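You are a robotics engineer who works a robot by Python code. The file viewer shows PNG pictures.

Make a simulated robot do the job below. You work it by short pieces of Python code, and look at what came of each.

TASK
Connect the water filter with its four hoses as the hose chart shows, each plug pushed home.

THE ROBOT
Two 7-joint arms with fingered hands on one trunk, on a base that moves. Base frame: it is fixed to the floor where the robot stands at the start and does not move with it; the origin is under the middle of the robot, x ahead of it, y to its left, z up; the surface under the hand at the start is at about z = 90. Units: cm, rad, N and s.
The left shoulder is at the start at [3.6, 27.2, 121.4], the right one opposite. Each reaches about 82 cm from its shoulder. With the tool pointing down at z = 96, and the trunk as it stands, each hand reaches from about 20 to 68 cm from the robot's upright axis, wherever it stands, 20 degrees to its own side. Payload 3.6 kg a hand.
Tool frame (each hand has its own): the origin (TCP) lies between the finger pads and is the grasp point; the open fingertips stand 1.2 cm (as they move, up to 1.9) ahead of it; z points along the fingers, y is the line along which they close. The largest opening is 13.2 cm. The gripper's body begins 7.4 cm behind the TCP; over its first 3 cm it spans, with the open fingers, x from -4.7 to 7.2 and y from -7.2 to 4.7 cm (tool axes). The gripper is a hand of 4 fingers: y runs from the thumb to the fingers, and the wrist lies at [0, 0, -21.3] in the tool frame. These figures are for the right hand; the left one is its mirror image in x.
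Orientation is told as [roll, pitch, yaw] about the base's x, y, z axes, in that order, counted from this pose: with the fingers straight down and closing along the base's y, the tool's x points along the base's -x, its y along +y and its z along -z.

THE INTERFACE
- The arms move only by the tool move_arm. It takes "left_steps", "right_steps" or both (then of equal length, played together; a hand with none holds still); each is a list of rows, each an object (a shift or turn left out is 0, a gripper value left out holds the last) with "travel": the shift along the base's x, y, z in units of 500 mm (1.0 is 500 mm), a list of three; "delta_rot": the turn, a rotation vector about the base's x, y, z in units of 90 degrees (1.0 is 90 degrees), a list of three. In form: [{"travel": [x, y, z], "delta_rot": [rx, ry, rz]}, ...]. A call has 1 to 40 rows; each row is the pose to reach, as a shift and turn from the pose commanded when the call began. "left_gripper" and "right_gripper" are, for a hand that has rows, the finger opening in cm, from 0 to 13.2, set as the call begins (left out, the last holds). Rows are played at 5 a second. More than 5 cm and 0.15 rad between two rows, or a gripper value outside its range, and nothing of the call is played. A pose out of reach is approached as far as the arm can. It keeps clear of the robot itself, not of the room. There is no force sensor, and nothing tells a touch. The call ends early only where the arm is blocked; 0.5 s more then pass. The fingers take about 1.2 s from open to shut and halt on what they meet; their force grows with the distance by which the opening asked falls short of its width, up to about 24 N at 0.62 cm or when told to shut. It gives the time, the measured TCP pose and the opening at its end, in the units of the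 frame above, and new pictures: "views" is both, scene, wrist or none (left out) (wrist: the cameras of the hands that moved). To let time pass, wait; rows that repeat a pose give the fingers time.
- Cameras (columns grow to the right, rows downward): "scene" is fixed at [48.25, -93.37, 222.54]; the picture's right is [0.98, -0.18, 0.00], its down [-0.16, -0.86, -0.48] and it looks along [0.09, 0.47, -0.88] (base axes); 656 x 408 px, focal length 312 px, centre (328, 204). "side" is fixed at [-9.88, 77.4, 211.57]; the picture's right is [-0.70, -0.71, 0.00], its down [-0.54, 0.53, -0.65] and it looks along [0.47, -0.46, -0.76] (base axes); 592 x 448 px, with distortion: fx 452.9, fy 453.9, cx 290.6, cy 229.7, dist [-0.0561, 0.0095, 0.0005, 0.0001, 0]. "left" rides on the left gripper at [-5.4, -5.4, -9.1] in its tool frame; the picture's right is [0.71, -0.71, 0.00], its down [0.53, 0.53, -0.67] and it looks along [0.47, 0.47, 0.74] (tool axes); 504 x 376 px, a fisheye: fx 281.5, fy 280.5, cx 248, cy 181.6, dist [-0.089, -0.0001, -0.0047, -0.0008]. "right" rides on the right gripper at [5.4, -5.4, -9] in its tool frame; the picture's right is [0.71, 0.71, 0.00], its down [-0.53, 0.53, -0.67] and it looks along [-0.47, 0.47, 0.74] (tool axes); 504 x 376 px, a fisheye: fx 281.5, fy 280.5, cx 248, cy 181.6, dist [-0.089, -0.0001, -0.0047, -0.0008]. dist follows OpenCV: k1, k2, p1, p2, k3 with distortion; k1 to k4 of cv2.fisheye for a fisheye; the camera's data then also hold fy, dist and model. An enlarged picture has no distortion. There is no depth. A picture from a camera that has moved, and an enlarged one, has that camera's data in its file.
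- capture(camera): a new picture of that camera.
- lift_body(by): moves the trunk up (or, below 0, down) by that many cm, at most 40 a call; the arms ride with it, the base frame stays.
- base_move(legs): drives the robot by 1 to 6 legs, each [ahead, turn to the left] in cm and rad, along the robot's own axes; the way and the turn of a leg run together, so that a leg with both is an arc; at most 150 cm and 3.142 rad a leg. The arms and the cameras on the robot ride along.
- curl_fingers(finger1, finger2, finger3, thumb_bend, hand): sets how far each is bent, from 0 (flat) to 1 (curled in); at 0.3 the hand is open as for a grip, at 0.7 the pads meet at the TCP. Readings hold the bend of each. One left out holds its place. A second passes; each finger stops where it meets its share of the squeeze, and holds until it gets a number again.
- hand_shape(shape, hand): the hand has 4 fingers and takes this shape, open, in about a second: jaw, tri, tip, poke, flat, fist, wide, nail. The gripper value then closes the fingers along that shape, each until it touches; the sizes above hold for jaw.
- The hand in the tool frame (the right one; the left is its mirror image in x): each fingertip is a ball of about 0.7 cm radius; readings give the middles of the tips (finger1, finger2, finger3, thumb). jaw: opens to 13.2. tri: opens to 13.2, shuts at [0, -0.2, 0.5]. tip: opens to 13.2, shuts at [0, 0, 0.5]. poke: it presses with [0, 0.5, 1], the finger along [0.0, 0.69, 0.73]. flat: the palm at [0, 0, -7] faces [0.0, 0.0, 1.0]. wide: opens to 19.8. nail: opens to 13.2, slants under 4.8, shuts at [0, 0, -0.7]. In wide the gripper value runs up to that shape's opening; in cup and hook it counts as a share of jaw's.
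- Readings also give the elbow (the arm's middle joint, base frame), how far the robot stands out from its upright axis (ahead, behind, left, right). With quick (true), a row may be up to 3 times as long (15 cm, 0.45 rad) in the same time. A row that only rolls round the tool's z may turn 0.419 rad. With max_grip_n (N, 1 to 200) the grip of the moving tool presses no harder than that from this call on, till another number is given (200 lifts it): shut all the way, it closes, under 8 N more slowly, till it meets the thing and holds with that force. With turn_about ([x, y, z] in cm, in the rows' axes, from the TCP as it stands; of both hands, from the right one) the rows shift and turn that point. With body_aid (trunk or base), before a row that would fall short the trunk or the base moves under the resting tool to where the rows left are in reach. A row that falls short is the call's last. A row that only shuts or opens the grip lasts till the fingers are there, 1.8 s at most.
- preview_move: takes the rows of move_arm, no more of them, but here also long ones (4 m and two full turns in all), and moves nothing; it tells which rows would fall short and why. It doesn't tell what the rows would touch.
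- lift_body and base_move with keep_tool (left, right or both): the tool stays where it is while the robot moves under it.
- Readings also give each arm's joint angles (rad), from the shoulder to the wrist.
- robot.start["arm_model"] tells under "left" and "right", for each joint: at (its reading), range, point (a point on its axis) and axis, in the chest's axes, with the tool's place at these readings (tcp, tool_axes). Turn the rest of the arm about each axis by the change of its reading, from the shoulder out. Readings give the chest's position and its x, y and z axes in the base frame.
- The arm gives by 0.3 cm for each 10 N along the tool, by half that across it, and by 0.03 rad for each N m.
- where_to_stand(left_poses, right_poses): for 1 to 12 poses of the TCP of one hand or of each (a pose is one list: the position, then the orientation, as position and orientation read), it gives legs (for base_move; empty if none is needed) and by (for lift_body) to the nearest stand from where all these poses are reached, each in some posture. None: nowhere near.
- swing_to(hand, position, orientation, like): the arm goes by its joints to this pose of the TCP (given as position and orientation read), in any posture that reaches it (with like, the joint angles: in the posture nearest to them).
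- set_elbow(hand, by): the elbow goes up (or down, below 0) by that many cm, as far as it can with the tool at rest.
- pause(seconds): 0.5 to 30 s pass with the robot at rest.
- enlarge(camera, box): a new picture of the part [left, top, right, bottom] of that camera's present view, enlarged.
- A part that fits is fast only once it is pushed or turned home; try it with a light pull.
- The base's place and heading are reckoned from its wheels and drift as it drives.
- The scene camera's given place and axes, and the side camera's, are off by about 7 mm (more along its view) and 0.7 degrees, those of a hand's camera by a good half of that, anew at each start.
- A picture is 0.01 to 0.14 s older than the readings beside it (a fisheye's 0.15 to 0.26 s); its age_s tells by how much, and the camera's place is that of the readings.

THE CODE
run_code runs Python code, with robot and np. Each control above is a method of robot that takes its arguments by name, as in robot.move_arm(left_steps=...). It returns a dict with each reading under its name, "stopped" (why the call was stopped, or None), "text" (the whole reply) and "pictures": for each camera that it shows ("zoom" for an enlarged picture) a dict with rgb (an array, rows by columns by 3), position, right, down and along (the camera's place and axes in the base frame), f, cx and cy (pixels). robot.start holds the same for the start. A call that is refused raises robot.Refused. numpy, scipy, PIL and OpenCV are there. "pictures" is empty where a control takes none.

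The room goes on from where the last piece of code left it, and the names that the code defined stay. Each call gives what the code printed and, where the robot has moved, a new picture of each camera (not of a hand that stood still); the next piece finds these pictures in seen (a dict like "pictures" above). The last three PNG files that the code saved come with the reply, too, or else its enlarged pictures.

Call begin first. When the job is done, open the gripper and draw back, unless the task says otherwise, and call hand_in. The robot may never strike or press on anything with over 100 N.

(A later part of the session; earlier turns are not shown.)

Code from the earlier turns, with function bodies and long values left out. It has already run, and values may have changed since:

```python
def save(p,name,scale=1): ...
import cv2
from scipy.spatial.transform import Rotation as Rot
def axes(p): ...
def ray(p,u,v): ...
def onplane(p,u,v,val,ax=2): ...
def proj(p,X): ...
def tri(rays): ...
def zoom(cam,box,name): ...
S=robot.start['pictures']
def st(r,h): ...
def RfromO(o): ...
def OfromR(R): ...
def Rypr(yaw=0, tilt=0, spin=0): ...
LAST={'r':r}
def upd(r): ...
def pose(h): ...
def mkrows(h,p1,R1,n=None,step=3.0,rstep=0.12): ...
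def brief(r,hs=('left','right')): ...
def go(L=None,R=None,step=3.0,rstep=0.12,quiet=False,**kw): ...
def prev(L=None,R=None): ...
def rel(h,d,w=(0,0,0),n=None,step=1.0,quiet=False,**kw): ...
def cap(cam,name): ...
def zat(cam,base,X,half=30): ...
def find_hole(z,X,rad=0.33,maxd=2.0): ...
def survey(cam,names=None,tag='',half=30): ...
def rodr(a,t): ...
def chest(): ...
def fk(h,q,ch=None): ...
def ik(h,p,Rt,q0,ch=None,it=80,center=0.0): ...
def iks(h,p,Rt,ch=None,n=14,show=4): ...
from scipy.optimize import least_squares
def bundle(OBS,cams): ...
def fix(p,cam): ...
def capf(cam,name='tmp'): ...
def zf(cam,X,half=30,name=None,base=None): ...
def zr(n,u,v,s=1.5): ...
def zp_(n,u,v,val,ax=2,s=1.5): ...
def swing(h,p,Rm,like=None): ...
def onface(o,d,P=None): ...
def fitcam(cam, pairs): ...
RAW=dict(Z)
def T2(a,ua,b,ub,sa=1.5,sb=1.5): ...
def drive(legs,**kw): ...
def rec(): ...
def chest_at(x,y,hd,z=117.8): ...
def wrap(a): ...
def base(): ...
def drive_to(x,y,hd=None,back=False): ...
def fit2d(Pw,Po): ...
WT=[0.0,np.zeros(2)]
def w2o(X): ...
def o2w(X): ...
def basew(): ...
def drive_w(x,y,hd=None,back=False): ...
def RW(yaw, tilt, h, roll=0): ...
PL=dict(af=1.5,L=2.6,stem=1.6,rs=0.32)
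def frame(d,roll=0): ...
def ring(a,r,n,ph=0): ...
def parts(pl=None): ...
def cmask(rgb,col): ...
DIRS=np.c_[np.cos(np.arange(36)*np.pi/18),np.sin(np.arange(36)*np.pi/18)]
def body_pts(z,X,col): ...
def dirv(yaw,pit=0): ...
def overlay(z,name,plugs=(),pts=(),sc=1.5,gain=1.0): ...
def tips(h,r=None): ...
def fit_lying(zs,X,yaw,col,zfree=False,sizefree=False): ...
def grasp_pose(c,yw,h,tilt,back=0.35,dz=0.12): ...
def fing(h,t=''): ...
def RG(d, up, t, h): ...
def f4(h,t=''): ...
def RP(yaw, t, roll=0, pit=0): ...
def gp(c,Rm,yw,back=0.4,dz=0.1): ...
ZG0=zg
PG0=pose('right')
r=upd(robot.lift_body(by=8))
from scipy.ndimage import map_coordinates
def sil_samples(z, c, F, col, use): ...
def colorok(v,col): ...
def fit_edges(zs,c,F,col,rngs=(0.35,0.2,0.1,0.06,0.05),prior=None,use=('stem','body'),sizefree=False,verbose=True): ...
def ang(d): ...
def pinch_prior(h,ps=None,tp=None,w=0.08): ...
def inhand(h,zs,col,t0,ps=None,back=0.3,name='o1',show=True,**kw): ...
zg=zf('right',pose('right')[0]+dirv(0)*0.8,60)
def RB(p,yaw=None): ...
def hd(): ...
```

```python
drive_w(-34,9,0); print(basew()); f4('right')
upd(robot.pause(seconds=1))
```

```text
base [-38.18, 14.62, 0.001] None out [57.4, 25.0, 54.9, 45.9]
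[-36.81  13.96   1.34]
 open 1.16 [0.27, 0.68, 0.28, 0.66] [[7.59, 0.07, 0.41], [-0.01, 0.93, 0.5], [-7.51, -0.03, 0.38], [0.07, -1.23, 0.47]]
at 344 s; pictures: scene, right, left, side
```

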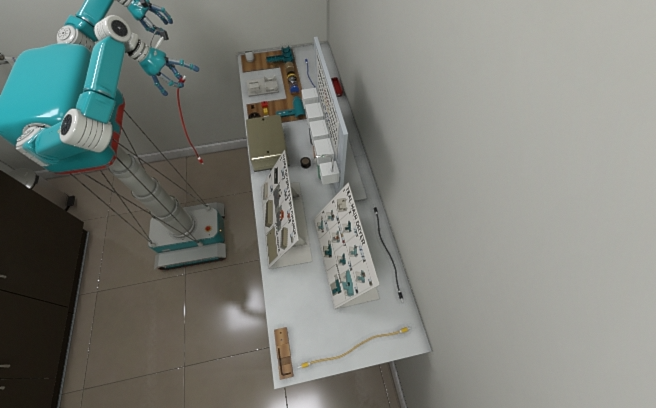

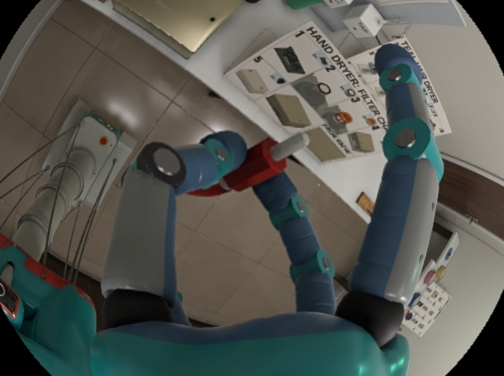

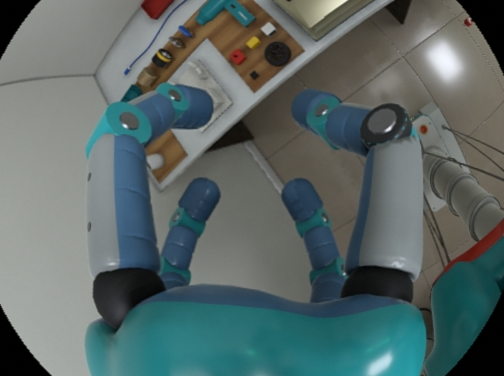

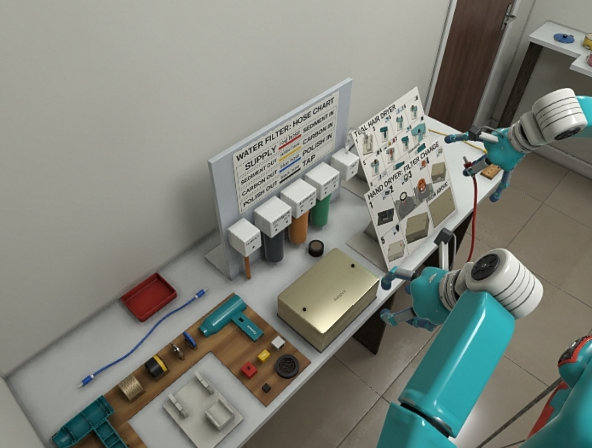

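```python
pr=capf('right'); pl=capf('left')
bf=onplane(fix(RAW['b'],'side'),163,299,90.8); print('blue far',bf)
Po=[onplane(pr,310,22,116.66),onplane(pr,212,21,101),onplane(pl,129,71,90.8)]; print(np.array(Po))
WT[:]=fit2d([[45.41,-7],[37.04,5.91],bf[:2]],Po); print(basew())
fr=tri([ray(capf('scene'),200,160),ray(capf('side'),465,265)]); print('free plug approx',fr)
```

```text
blue far [66.69 83.28 90.8 ]
[[ 40.87  -7.38 116.66]
 [ 32.69   5.34 101.  ]
 [ 62.79  80.89  90.8 ]]
yaw -0.7050427947468628 shift at centre [-4.27 -1.11] res [0.69 0.42 1.11]
[-33.78  14.71   0.76]
free plug approx (array([  9.96,  -5.88, 116.33]), [0.2665511194306701, 0.26655111943066206])
at 346 s; pictures: none, as the robot has not moved
```

```python
go(R=(RB([48,2,150]),RW(hd(),30,'right')),L=(RB([36,34,146]),Rypr(hd(),35,0)),step=1.0,rstep=0.05)
drive([[27,0]]); print(basew()); upd(robot.pause(seconds=2))
Ss=fix(S['side'],'side')
for uv in [(337,249),(378,278),(322,334),(278,298)]: print(onplane(Ss,*uv,100.6))
zf('scene',[36,10,110],45,'s2'); zf('side',[36,10,108],60,'s1')
```

```text
left [ -2.11  48.53 146.03] [-0.2, -35.1, 0.0] open 5.09 q [1.56, 1.77, -0.77, 2.29, -1.34, 1.54, -0.58] elb [-30.0, 71.0, 153.0]
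right [  9.79  16.65 149.69] [-0.2, 30.1, 179.9] open 1.16 q [2.09, 0.45, -1.16, 1.3, -1.61, 1.72, -0.27] elb [-8.0, -10.0, 159.0]
base [-11.79, 14.39, 0.0] None out [56.2, 25.9, 63.6, 33.9]
[-7.37 14.8   0.71]
[ 44.93   4.25 100.6 ]
[ 28.77   3.68 100.6 ]
[ 27.68  29.41 100.6 ]
[ 44.59  30.16 100.6 ]
at 354 s; pictures: scene, right, left, side, s2.png, s1.png
```

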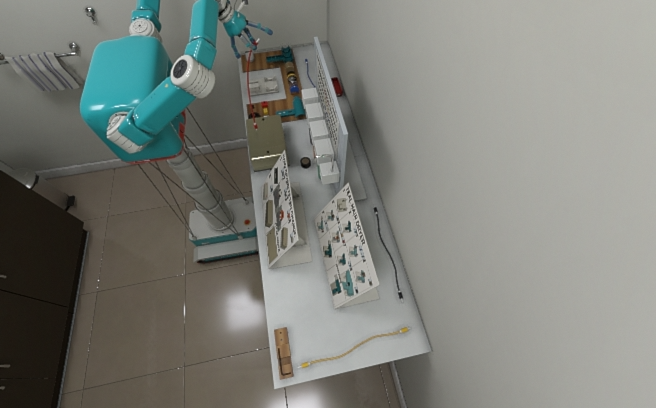

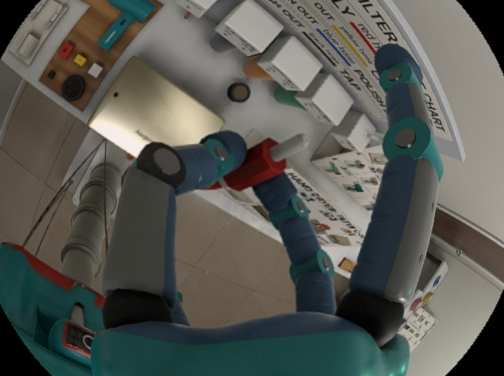

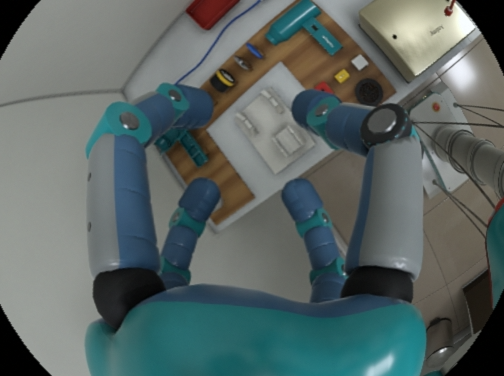

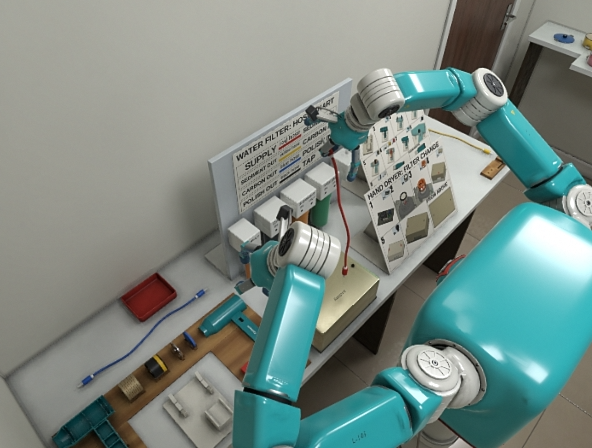

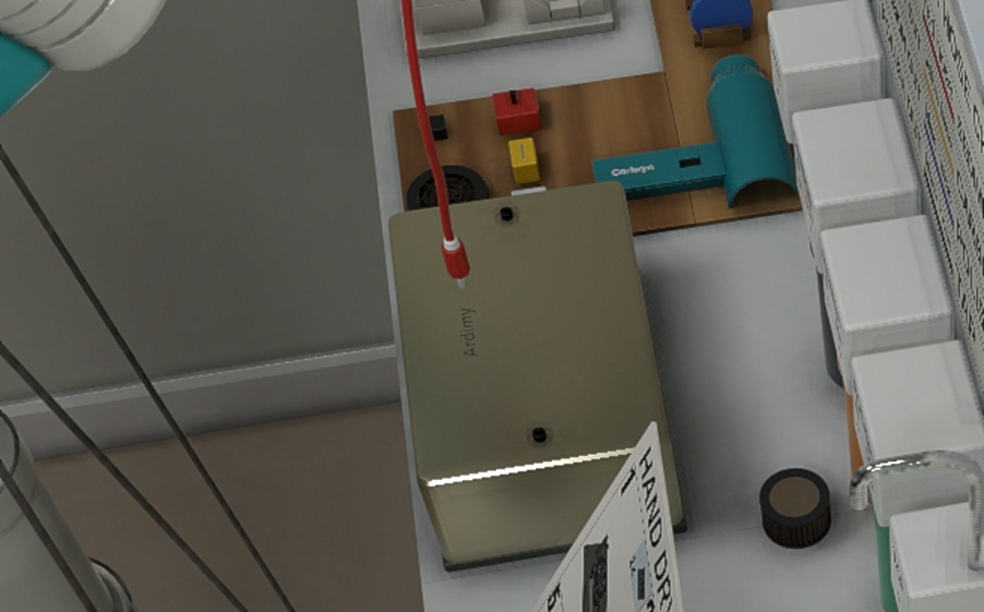

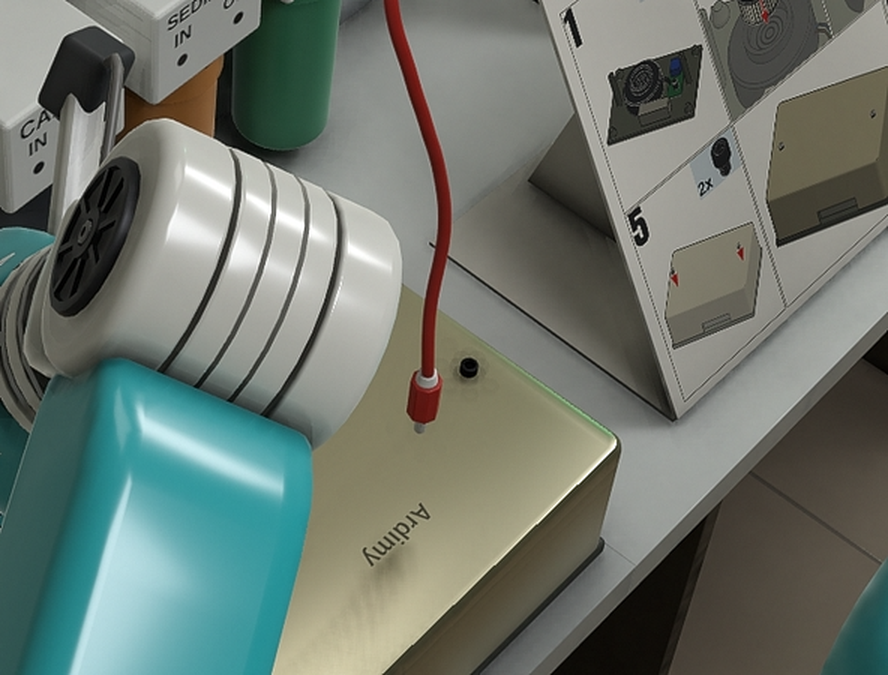

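```python
tipw,e=tri([zr('s2',462,288),zr('s1',420,432)]); print(tipw,e, 'hand',o2w(pose('right')[0]))
d=np.array([35,9.5,102])-tipw; print(d)
rel('right',[d[0],d[1],0],step=0.5)
r=upd(robot.lift_body(by=float(d[2]))); brief(r); upd(robot.pause(seconds=1.5))
zf('scene',[36,10,105],40,'s2')
rel('right',[0,3,-4],step=0.7)
r=upd(robot.lift_body(by=-5)); 
rel('right',[2,8,-5],step=0.8)
r=upd(robot.lift_body(by=-4)); brief(r); print(r['chest position'])
zf('scene',[36,15,105],40,'s3')
```

```text
[ 33.37  14.68 107.24] [0.08357775375126696, 0.08357775375128165] hand [ 41.03  17.51 149.55]
[ 1.63 -5.18 -5.24]
right [ 38.26  11.45 149.64] [-0.2, 30.1, 179.6] open 1.16 q [2.03, 0.59, -1.15, 1.39, -1.6, 1.72, -0.32] elb [19.0, -15.0, 159.0]
left [ 24.68  48.5  140.93] [-0.2, -35.2, -0.1] open 5.09 q [1.21, 1.65, -0.34, 2.27, -1.38, 1.7, -0.56] elb [1.0, 71.0, 145.0]
right [ 38.16  11.3  144.56] [-0.2, 30.2, 179.6] open 1.16 q [2.04, 0.59, -1.16, 1.4, -1.6, 1.71, -0.32] elb [19.0, -15.0, 154.0]
right [ 38.19  14.29 140.51] [-0.2, 30.1, 179.6] open 1.16 q [2.0, 0.52, -1.19, 1.42, -1.64, 1.66, -0.24] elb [20.0, -13.0, 152.0]
right [ 40.2   22.39 130.55] [-0.2, 30.1, 179.6] open 1.16 q [2.0, 0.25, -1.26, 1.13, -1.71, 1.56, -0.26] elb [20.0, -5.0, 145.0]
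left [ 24.77  48.45 131.82] [-0.2, -35.1, -0.2] open 5.09 q [1.14, 1.57, -0.22, 2.27, -1.41, 1.79, -0.54] elb [3.0, 71.0, 134.0]
right [ 40.18  22.38 126.67] [-0.2, 30.1, 179.6] open 1.16 q [2.05, 0.26, -1.33, 1.13, -1.64, 1.52, -0.26] elb [20.0, -5.0, 141.0]
[-11.32, 14.4, 125.73]
at 367 s; pictures: scene, right, left, side, s2.png, s3.png
```

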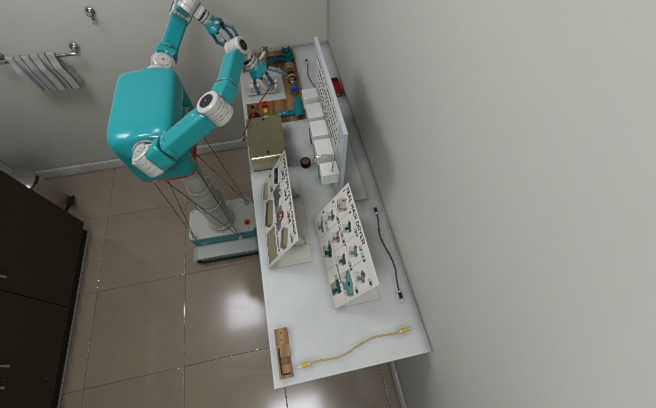

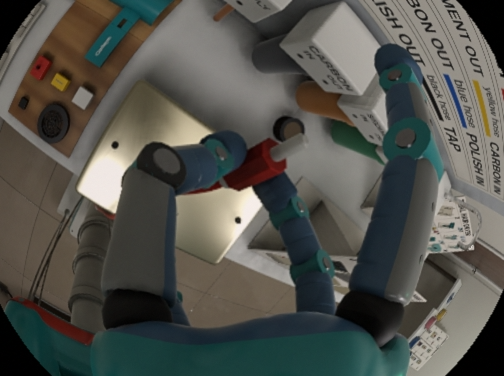

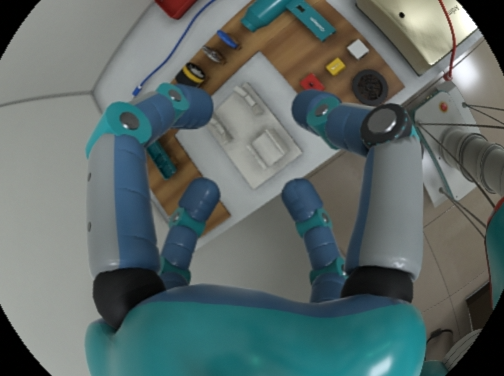

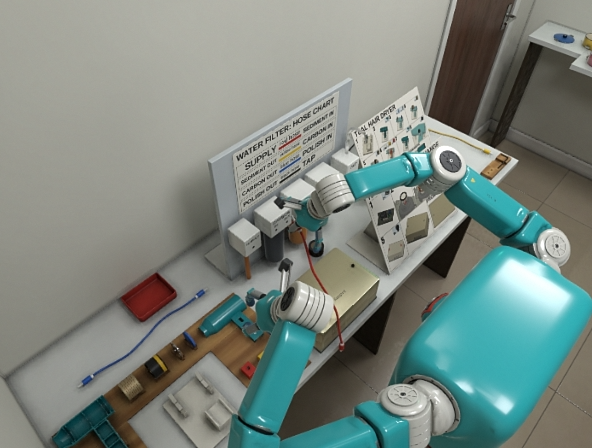

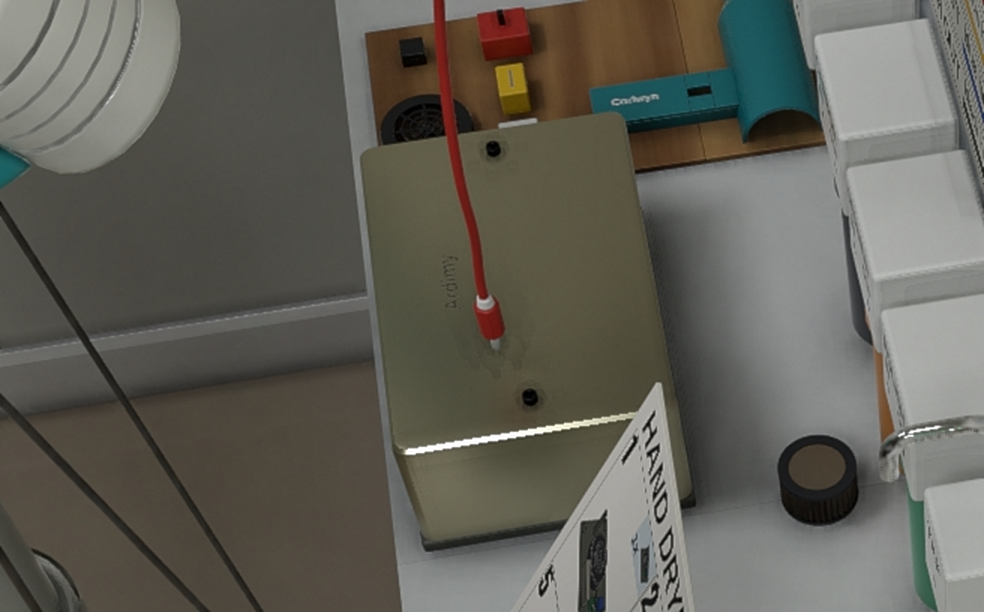

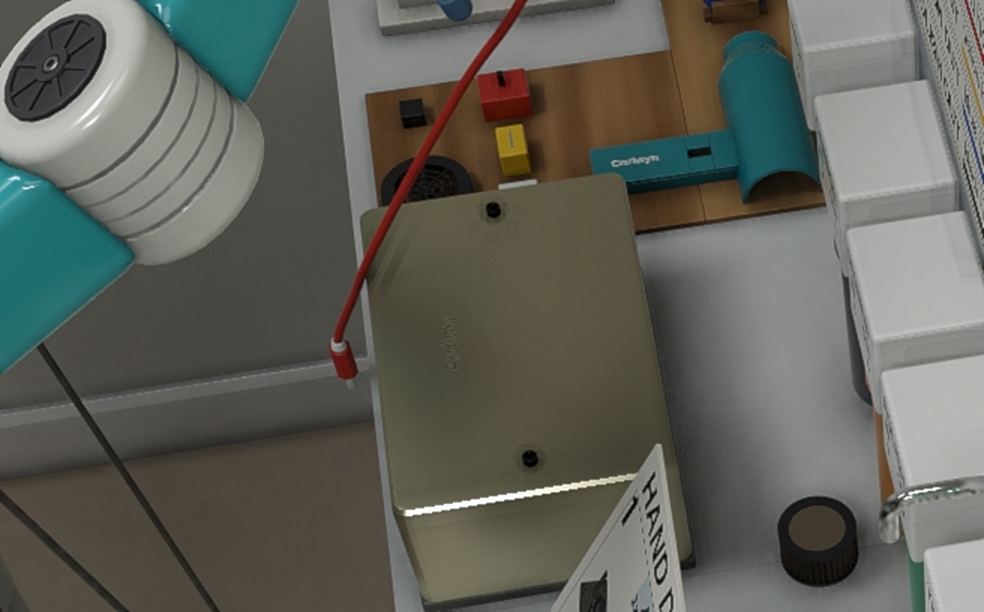

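```python
rel('right',[-7,-3,3],step=0.8)
r=upd(robot.lift_body(by=10))
go(R=([36,17,153],RW(0,35,'right')),step=0.9)
upd(robot.hand_shape(shape='tip',hand='left'))
upd(robot.move_arm(left_steps=[{}]*2,left_gripper=7)); upd(robot.pause(seconds=2))
def RM(d,u,t,h,skew=0):
    d=np.array(d,float); d/=np.linalg.norm(d); u=np.array(u,float); u=u-d*(u@d); u/=np.linalg.norm(u)
    return np.array([d,np.cross(u,d),u]).T@Rypr(skew,t,180 if h=='right' else 0)
def track(h,poses,q=None,ch=None,n=8):
    q=np.array(LAST['r'][h+'_joint angles'] if q is None else q); p0,Ra=fk(h,q,ch)[:2]
    for p1,Rb in poses:
        w=Rot.from_matrix(Rb@Ra.T).as_rotvec(); worst=0; mm=9
        for k in range(1,n+1):
            q,err,mar,P=ik(h,p0+(np.array(p1)-p0)*k/n,Rot.from_rotvec(w*k/n).as_matrix()@Ra,q,ch,it=16,center=0.1); worst=max(worst,err); mm=min(mm,mar)
        print(h,np.round(p1,1),q,'err %.1f margin %.2f'%(worst,mm),'elbow',np.round(P[3]),'wrist',np.round(P[5])); p0,Ra=np.array(p1,float),Rb
    return q
print(chest()[0])
for ya in (-30,-60):
    track('left',[([30,30,122],Rypr(-20,45,80)),([28,24,116],RM([0,0,-1],-dirv(ya),35,'left')),([29,14,113],RM([0,0,-1],-dirv(ya),35,'left'))])
zf('scene',[34,14,112],30,'s2'); zf('side',[34,14,112],30,'s1')
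```

```text
right [ 33.37  19.34 129.69] [-0.3, 30.2, 179.5] open 1.16 q [2.09, 0.43, -1.26, 1.48, -1.57, 1.62, -0.06] elb [19.0, -9.0, 144.0]
right [ 36.06  17.11 153.26] [-0.2, 35.1, 179.7] open 1.16 q [2.26, 0.44, -1.19, 1.12, -1.56, 1.74, -0.38] elb [16.0, -8.0, 159.0]
[-11.51  14.52 135.53]
left [ 30  30 122] [ 0.76  0.73 -0.56  2.48 -2.46  1.79  0.76] err 0.0 margin 0.00 elbow [ 14.  59. 121.] wrist [ 16.  35. 137.]
left [ 28  24 116] [ 0.69  0.77 -0.93  2.49 -2.84  1.42  2.57] err 0.1 margin 0.00 elbow [ 12.  60. 119.] wrist [ 13.  33. 128.]
left [ 29  14 113] [ 1.15  0.56 -1.37  2.23 -2.84  1.4   2.98] err 1.2 margin 0.00 elbow [ 21.  51. 127.] wrist [ 15.  23. 126.]
left [ 30  30 122] [ 0.76  0.73 -0.56  2.48 -2.46  1.79  0.76] err 0.0 margin 0.00 elbow [ 14.  59. 121.] wrist [ 16.  35. 137.]
left [ 28  24 116] [ 0.42  0.7  -0.48  2.33 -2.18  1.16  1.63] err 0.0 margin 0.04 elbow [  6.  61. 115.] wrist [ 19.  39. 128.]
left [ 29  14 113] [ 0.59  0.49 -0.77  2.16 -2.47  1.11  1.8 ] err 0.0 margin 0.18 elbow [ 10.  54. 114.] wrist [ 20.  29. 125.]
at 383 s; pictures: scene, right, left, side, s2.png, s1.png
```

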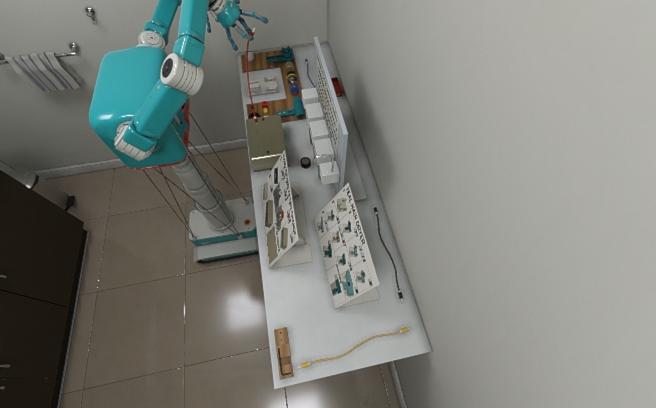

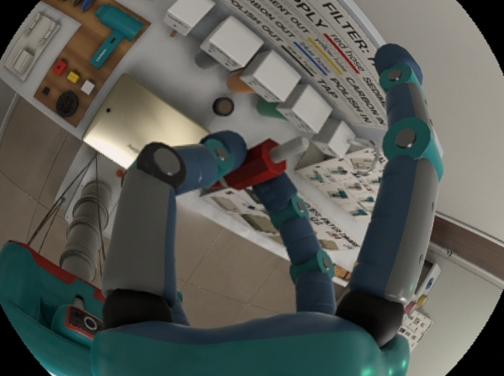

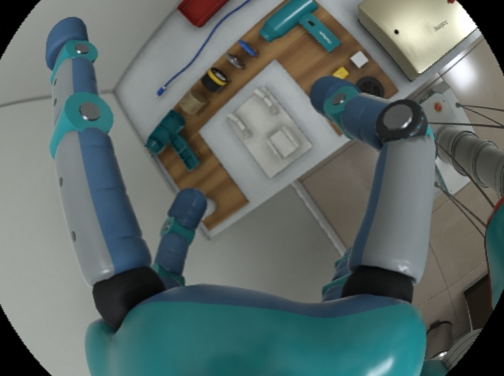

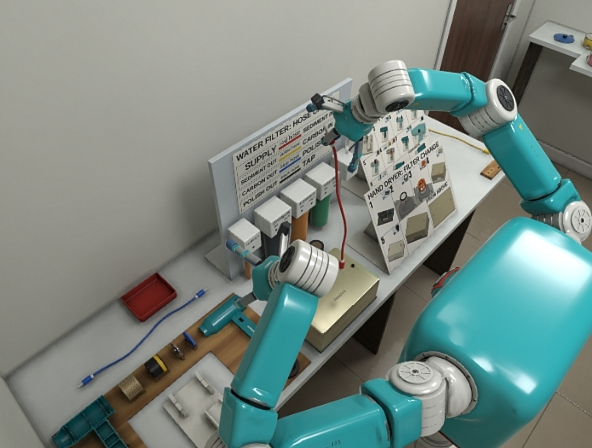

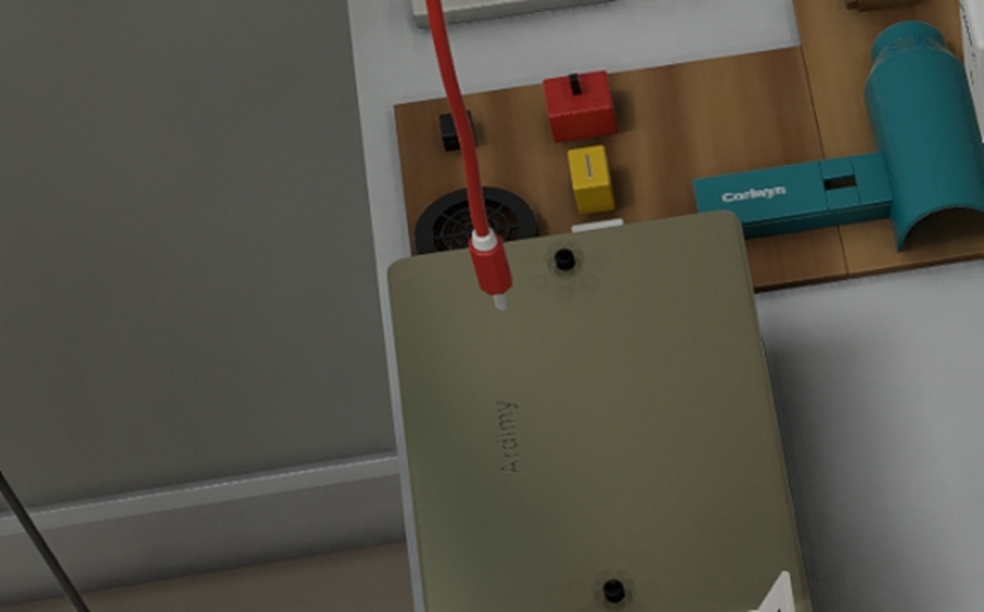

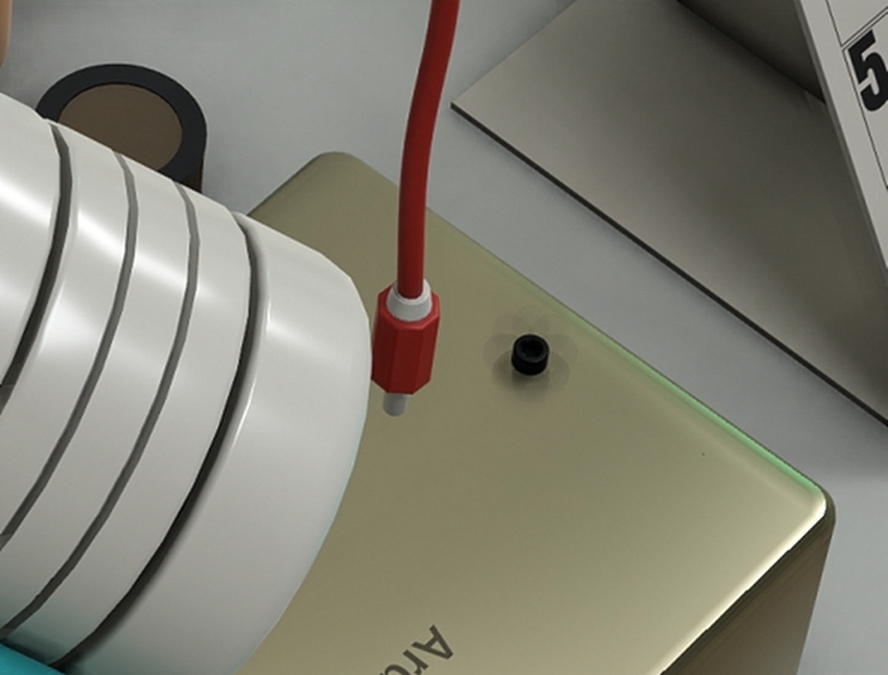

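```python
tipw,e=tri([zr('s2',501,304),zr('s1',394,405)]); colw,e2=tri([zr('s2',482,236),zr('s1',410,292)]); print(tipw,colw,e,e2)
dh=(tipw-colw)/np.linalg.norm(tipw-colw); print(dh)
rel('right',[7,0,0],step=0.4)
ch_=w2o(tipw-2.89*dh)+[7,0,0]; u=-dirv(-60)
go(L=([31,40,124],Rypr(-25,45,80)))
go(L=(ch_+9*u+[0,0,1],RM([0,0,-1],u,35,'left'))); upd(robot.pause(seconds=2))
zl=zf('left',ch_,50,'g1')
```

```text
[ 34.22  15.6  110.58] [ 34.25  15.52 115.05] [0.08542121521501647, 0.08542121521502462] [0.10040283399075284, 0.10040283399076605]
[-0.01  0.02 -1.  ]
right [ 43.08  17.08 153.3 ] [-0.2, 35.1, 179.6] open 1.16 q [2.25, 0.28, -1.24, 0.69, -1.61, 1.66, -0.67] elb [15.0, -4.0, 157.0]
left [ 30.93  39.99 123.9 ] [-44.5, -6.9, 58.2] open 6.97 q [0.62, 1.3, -0.39, 2.45, -2.06, 1.26, 0.6] elb [4.0, 71.0, 131.0]
left [ 32.63  22.5  114.36] [-0.5, 54.9, 119.5] open 6.97 q [0.48, 0.6, -0.49, 2.14, -2.19, 1.14, 1.51] elb [7.0, 58.0, 114.0]
at 395 s; pictures: scene, right, left, side, g1.png
```

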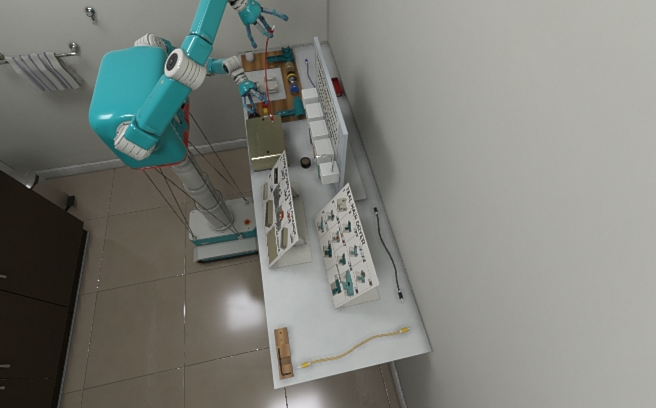

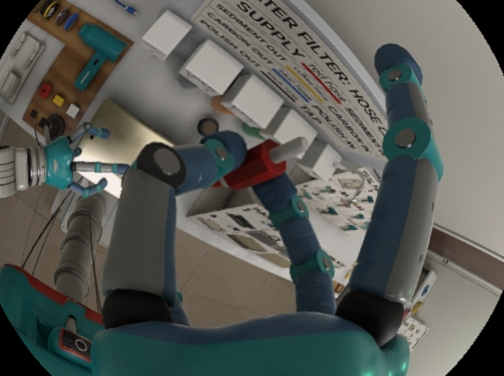

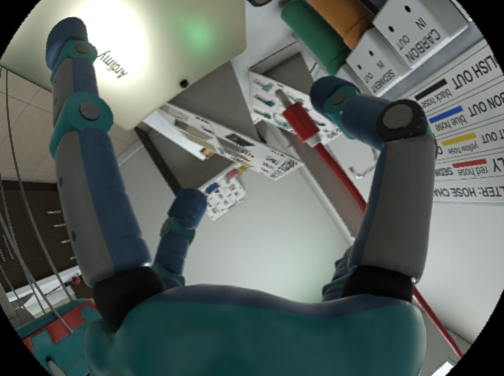

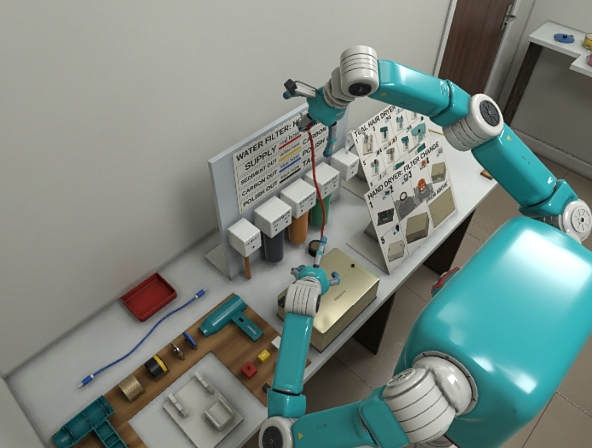

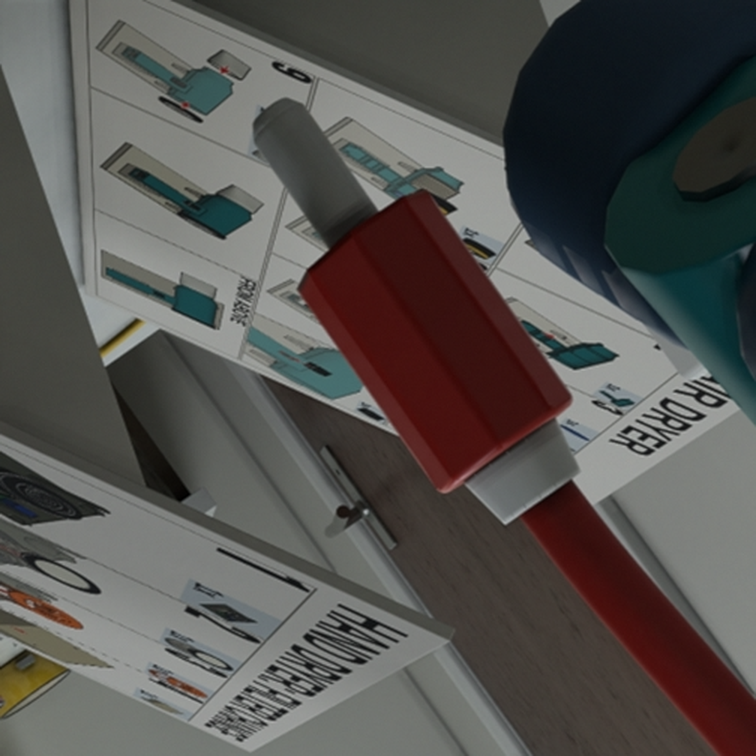

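```python
def fit_free(zs,X,d,col,sizefree=False,seeds=None):
    X=np.array(X,float); D=[]
    for i,z in enumerate(zs):
        pts,s=body_pts(z,X,col); D.append(((pts@DIRS.T).max(0)+0.5,s))
    F0=frame(d)
    def mk(x): return Rot.from_rotvec(F0@np.r_[0,x[3:5]]).as_matrix()@F0@Rot.from_rotvec([x[5],0,0]).as_matrix()
    def res(x):
        pl=dict(PL,af=x[6],L=x[7]); B=parts(pl)['body']@mk(x).T+x[:3]; out=[]
        for z,(sup,s) in zip(zs,D): out+=list(((proj(z,B)@DIRS.T).max(0)-sup)/s/0.02)
        return np.r_[out,x[3:5]/0.3,x[5]/5,(x[6]-PL['af'])/(0.3 if sizefree else 0.002),(x[7]-PL['L'])/(0.3 if sizefree else 0.002)]
    s=min((least_squares(res,np.r_[X,0,0,r0,PL['af'],PL['L']],loss='soft_l1') for r0 in (0,0.26,-0.26)),key=lambda s:s.cost); x=s.x; F=mk(x)
    print('plug',x[:3],'dir',np.round(F[:,0],3),'af %.3f L %.3f rms %.3f'%(x[6],x[7],np.sqrt((s.fun[:-5]**2).mean())*0.02)); return x[:3],F
c1,F1=fit_free([zl],ch_,[0,0,-1],'red')
upd(robot.pause(seconds=0.7)); zl1=zf('left',c1,40); fit_free([zl1],c1,[0,0,-1],'red')
u2=-dirv(-85); go(L=(c1+8*u2+[1,0,1],RM([0,0,-1],u2,35,'left'))); upd(robot.pause(seconds=0.7)); zl2=zf('left',c1,45); fit_free([zl2],c1,[0,0,-1],'red')
u2=-dirv(-45); go(L=(c1+8*u2+[-1,0,1],RM([0,0,-1],u2,35,'left'))); upd(robot.pause(seconds=0.7)); zl3=zf('left',c1,45); fit_free([zl3],c1,[0,0,-1],'red')
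c1,F1=fit_free([zl1,zl2,zl3],c1,[0,0,-1],'red',sizefree=True)
c2,F2,_=fit_edges([zl1,zl2,zl3],c1,F1,'red',sizefree=True,rngs=(0.15,0.1,0.06))
for i,z in enumerate([zl1,zl2,zl3]): overlay(z,'o%d'%i,[(c2,F2)],gain=1.5)
```

```text
plug [ 37.83  14.98 113.39] dir [ 0.03 -0.04 -1.  ] af 1.470 L 2.580 rms 0.009
plug [ 37.82  15.02 113.39] dir [ 0.03 -0.03 -1.  ] af 1.470 L 2.580 rms 0.009
left [ 37.99  22.86 114.31] [0.3, 55.1, 95.1] open 6.97 q [0.72, 0.59, -0.49, 1.62, -1.58, 1.23, 0.78] elb [14.0, 56.0, 118.0]
plug [ 37.62  15.24 113.3 ] dir [ 0.   -0.01 -1.  ] af 1.470 L 2.580 rms 0.011
left [ 31.27  20.66 114.45] [-0.3, 55.1, 134.9] open 6.97 q [0.45, 0.48, -0.6, 2.28, -2.63, 1.28, 1.88] elb [7.0, 54.0, 111.0]
plug [ 37.88  14.99 113.32] dir [ 0.06 -0.05 -1.  ] af 1.470 L 2.580 rms 0.008
plug [ 37.68  15.33 113.36] dir [ 0.02 -0.01 -1.  ] af 1.435 L 2.553 rms 0.045
fit n [(32, 59), (37, 85), (45, 86)] inl 236 c [ 37.68  15.34 113.34] dir [ 43.8 -89.3] [ 0.03 -0.02  0.01 -0.06]
at 400 s; pictures: scene, left, side, o0.png, o1.png, o2.png
```

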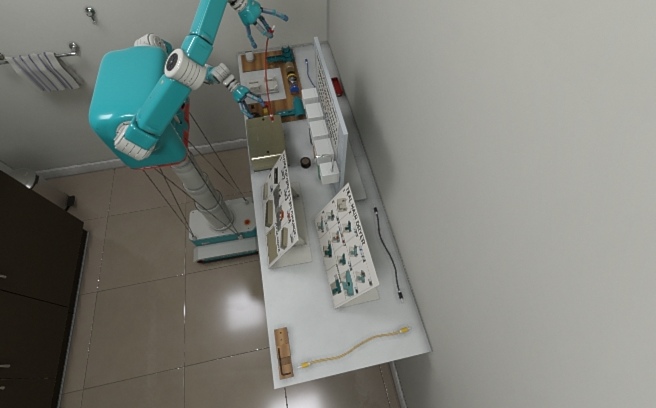

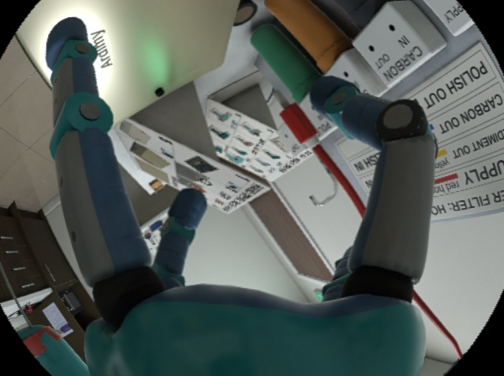

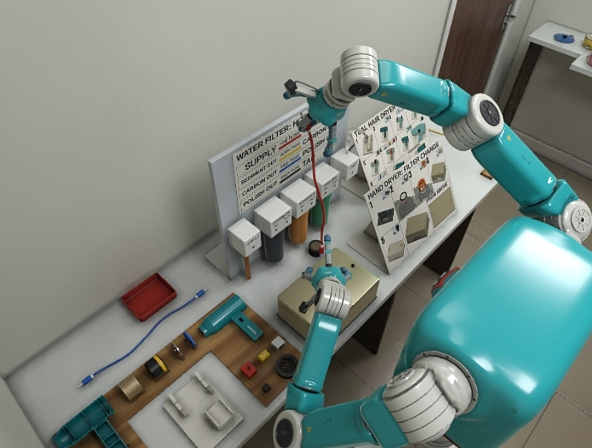

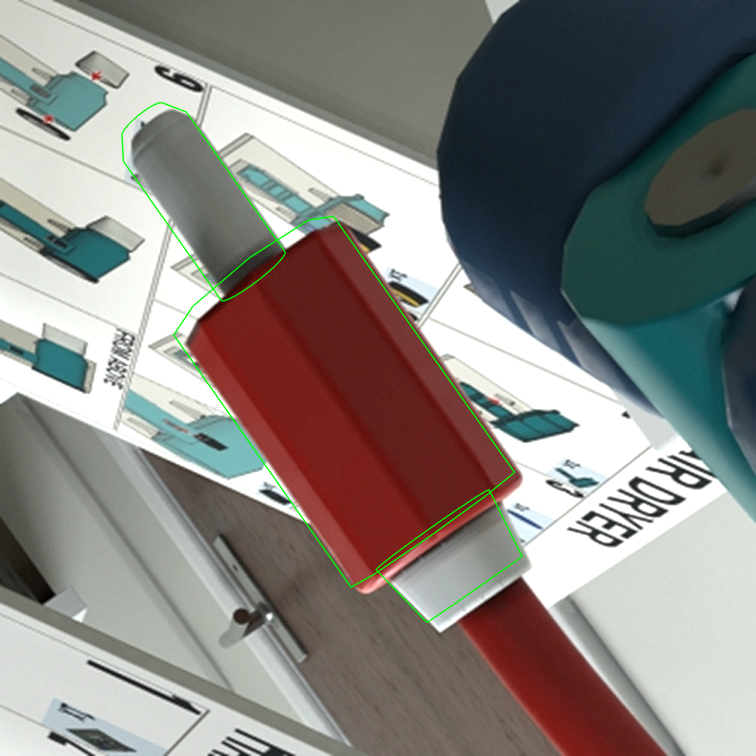

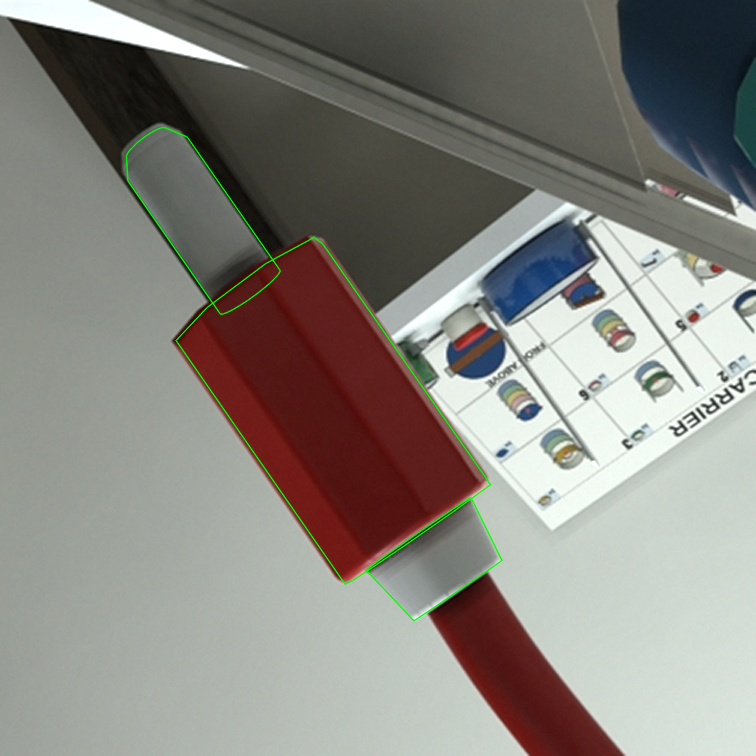

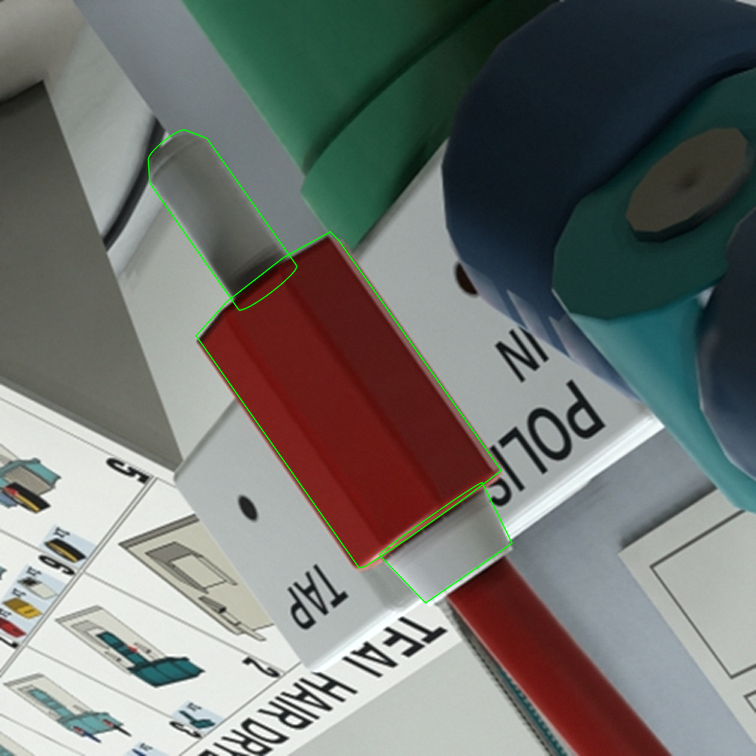

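```python
PL['af']=1.45; PL['L']=2.55
c1,F1=fit_free([zl3],c1,[0,0,-1],'red')
def relocate(cw,co): WT[1]=WT[1]+(np.array(co)-w2o(cw))[:2]
zs_=zf('scene',o2w(c1)+[0,0,4],28,'s2'); zd_=zf('side',o2w(c1)+[0,0,4],40,'s1')
def hose_at(zs,X,col,rad=2.5):
    DT=[cv2.distanceTransform(cmask(z['rgb'],col),cv2.DIST_L2,3) for z in zs]
    g=np.arange(-rad,rad+.01,0.05); G=np.array([[X[0]+a,X[1]+b,X[2]] for a in g for b in g]); sc=np.ones(len(G))
    for z,d in zip(zs,DT):
        uv=proj(z,G); sc*=map_coordinates(d,[uv[:,1]-.5,uv[:,0]-.5],order=1)
    return G[sc.argmax()],sc.max()
for dz in (0,2.5,4,6,8,10): print(dz,hose_at([zs_,zd_],o2w(c1)+[0,0,dz],'red'))
```

```text
plug [ 37.74  15.2  113.35] dir [ 0.06 -0.05 -1.  ] af 1.450 L 2.550 rms 0.008
0 (array([ 41.5 ,  15.57, 113.35]), np.float64(71.4653420342438))
2.5 (array([ 41.6 ,  15.92, 115.85]), np.float64(32.68280258567438))
4 (array([ 39.65,  18.62, 117.35]), np.float64(53.153396532859915))
6 (array([ 40.5 ,  17.37, 119.35]), np.float64(54.999548351274825))
8 (array([ 40.65,  17.37, 121.35]), np.float64(40.13975189695725))
10 (array([ 41.95,  15.57, 123.35]), np.float64(33.313501263109174))
at 400 s; pictures: s2.png, s1.png
```

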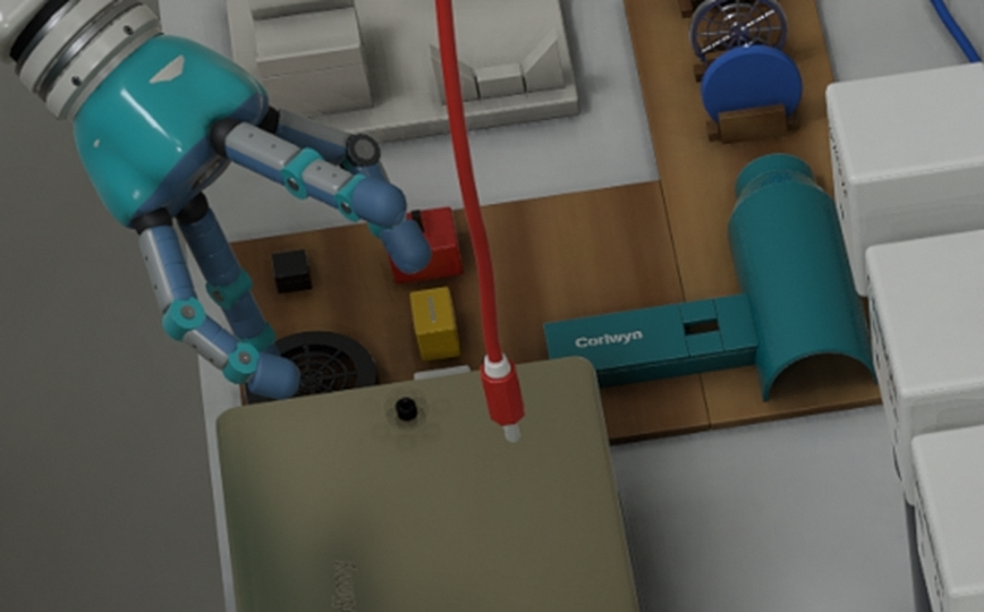

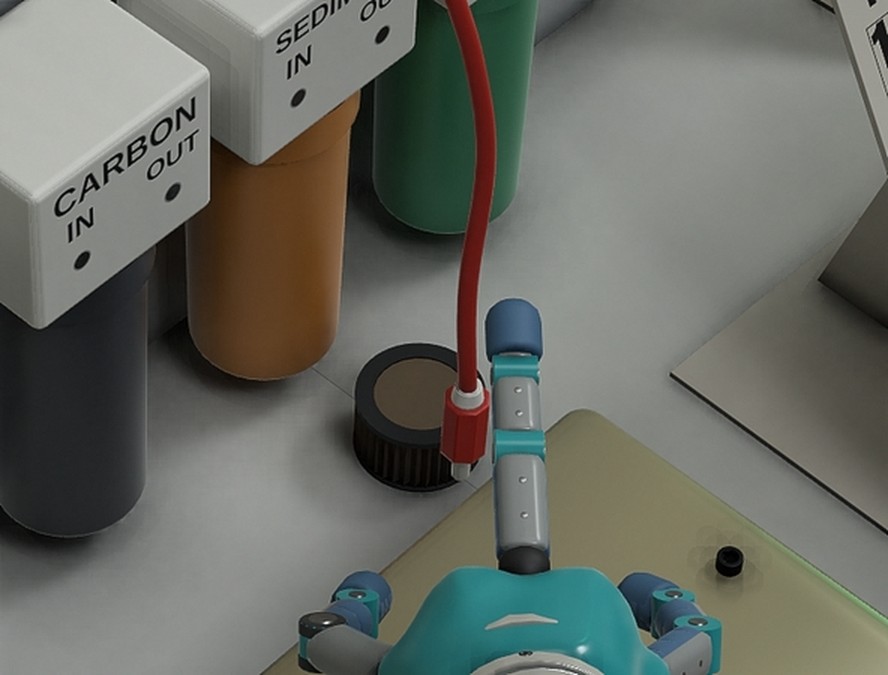

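```python
u=-dirv(-52); d=np.array([0.02,-0.02,-1]); Rg=RM(d,u,35,'left',-11)
def mp(c,d,Rg,back=0.35): return np.array(c)-back*np.array(d)/np.linalg.norm(d)-0.47*Rg[:,2]
go(L=(mp(c1,d,Rg)+7*u,Rg),step=1,left_gripper=5)
go(L=(mp(c1,d,Rg)+1.5*u,Rg),step=0.5); upd(robot.pause(seconds=1))
zl=zf('left',c1,55); c1,F1=fit_free([zl],c1,d,'red'); overlay(zl,'o1',[(c1,F1)],gain=1.5)
zf('side',o2w(c1)+[0,0,4],40,'s1'); zf('scene',o2w(c1)+[0,0,4],28,'s2')
```

```text
left [ 32.97  20.98 113.87] [-19.8, 55.4, 111.8] open 5.25 q [0.48, 0.56, -0.65, 2.22, -2.62, 1.13, 1.7] elb [8.0, 56.0, 113.0]
left [ 36.62  16.64 114.04] [-20.0, 54.8, 111.6] open 5.1 q [0.59, 0.43, -0.68, 2.04, -2.66, 1.13, 1.69] elb [11.0, 52.0, 114.0]
plug [ 37.76  15.25 113.25] dir [ 0.02 -0.01 -1.  ] af 1.450 L 2.550 rms 0.007
at 405 s; pictures: scene, left, side, o1.png, s1.png, s2.png
```

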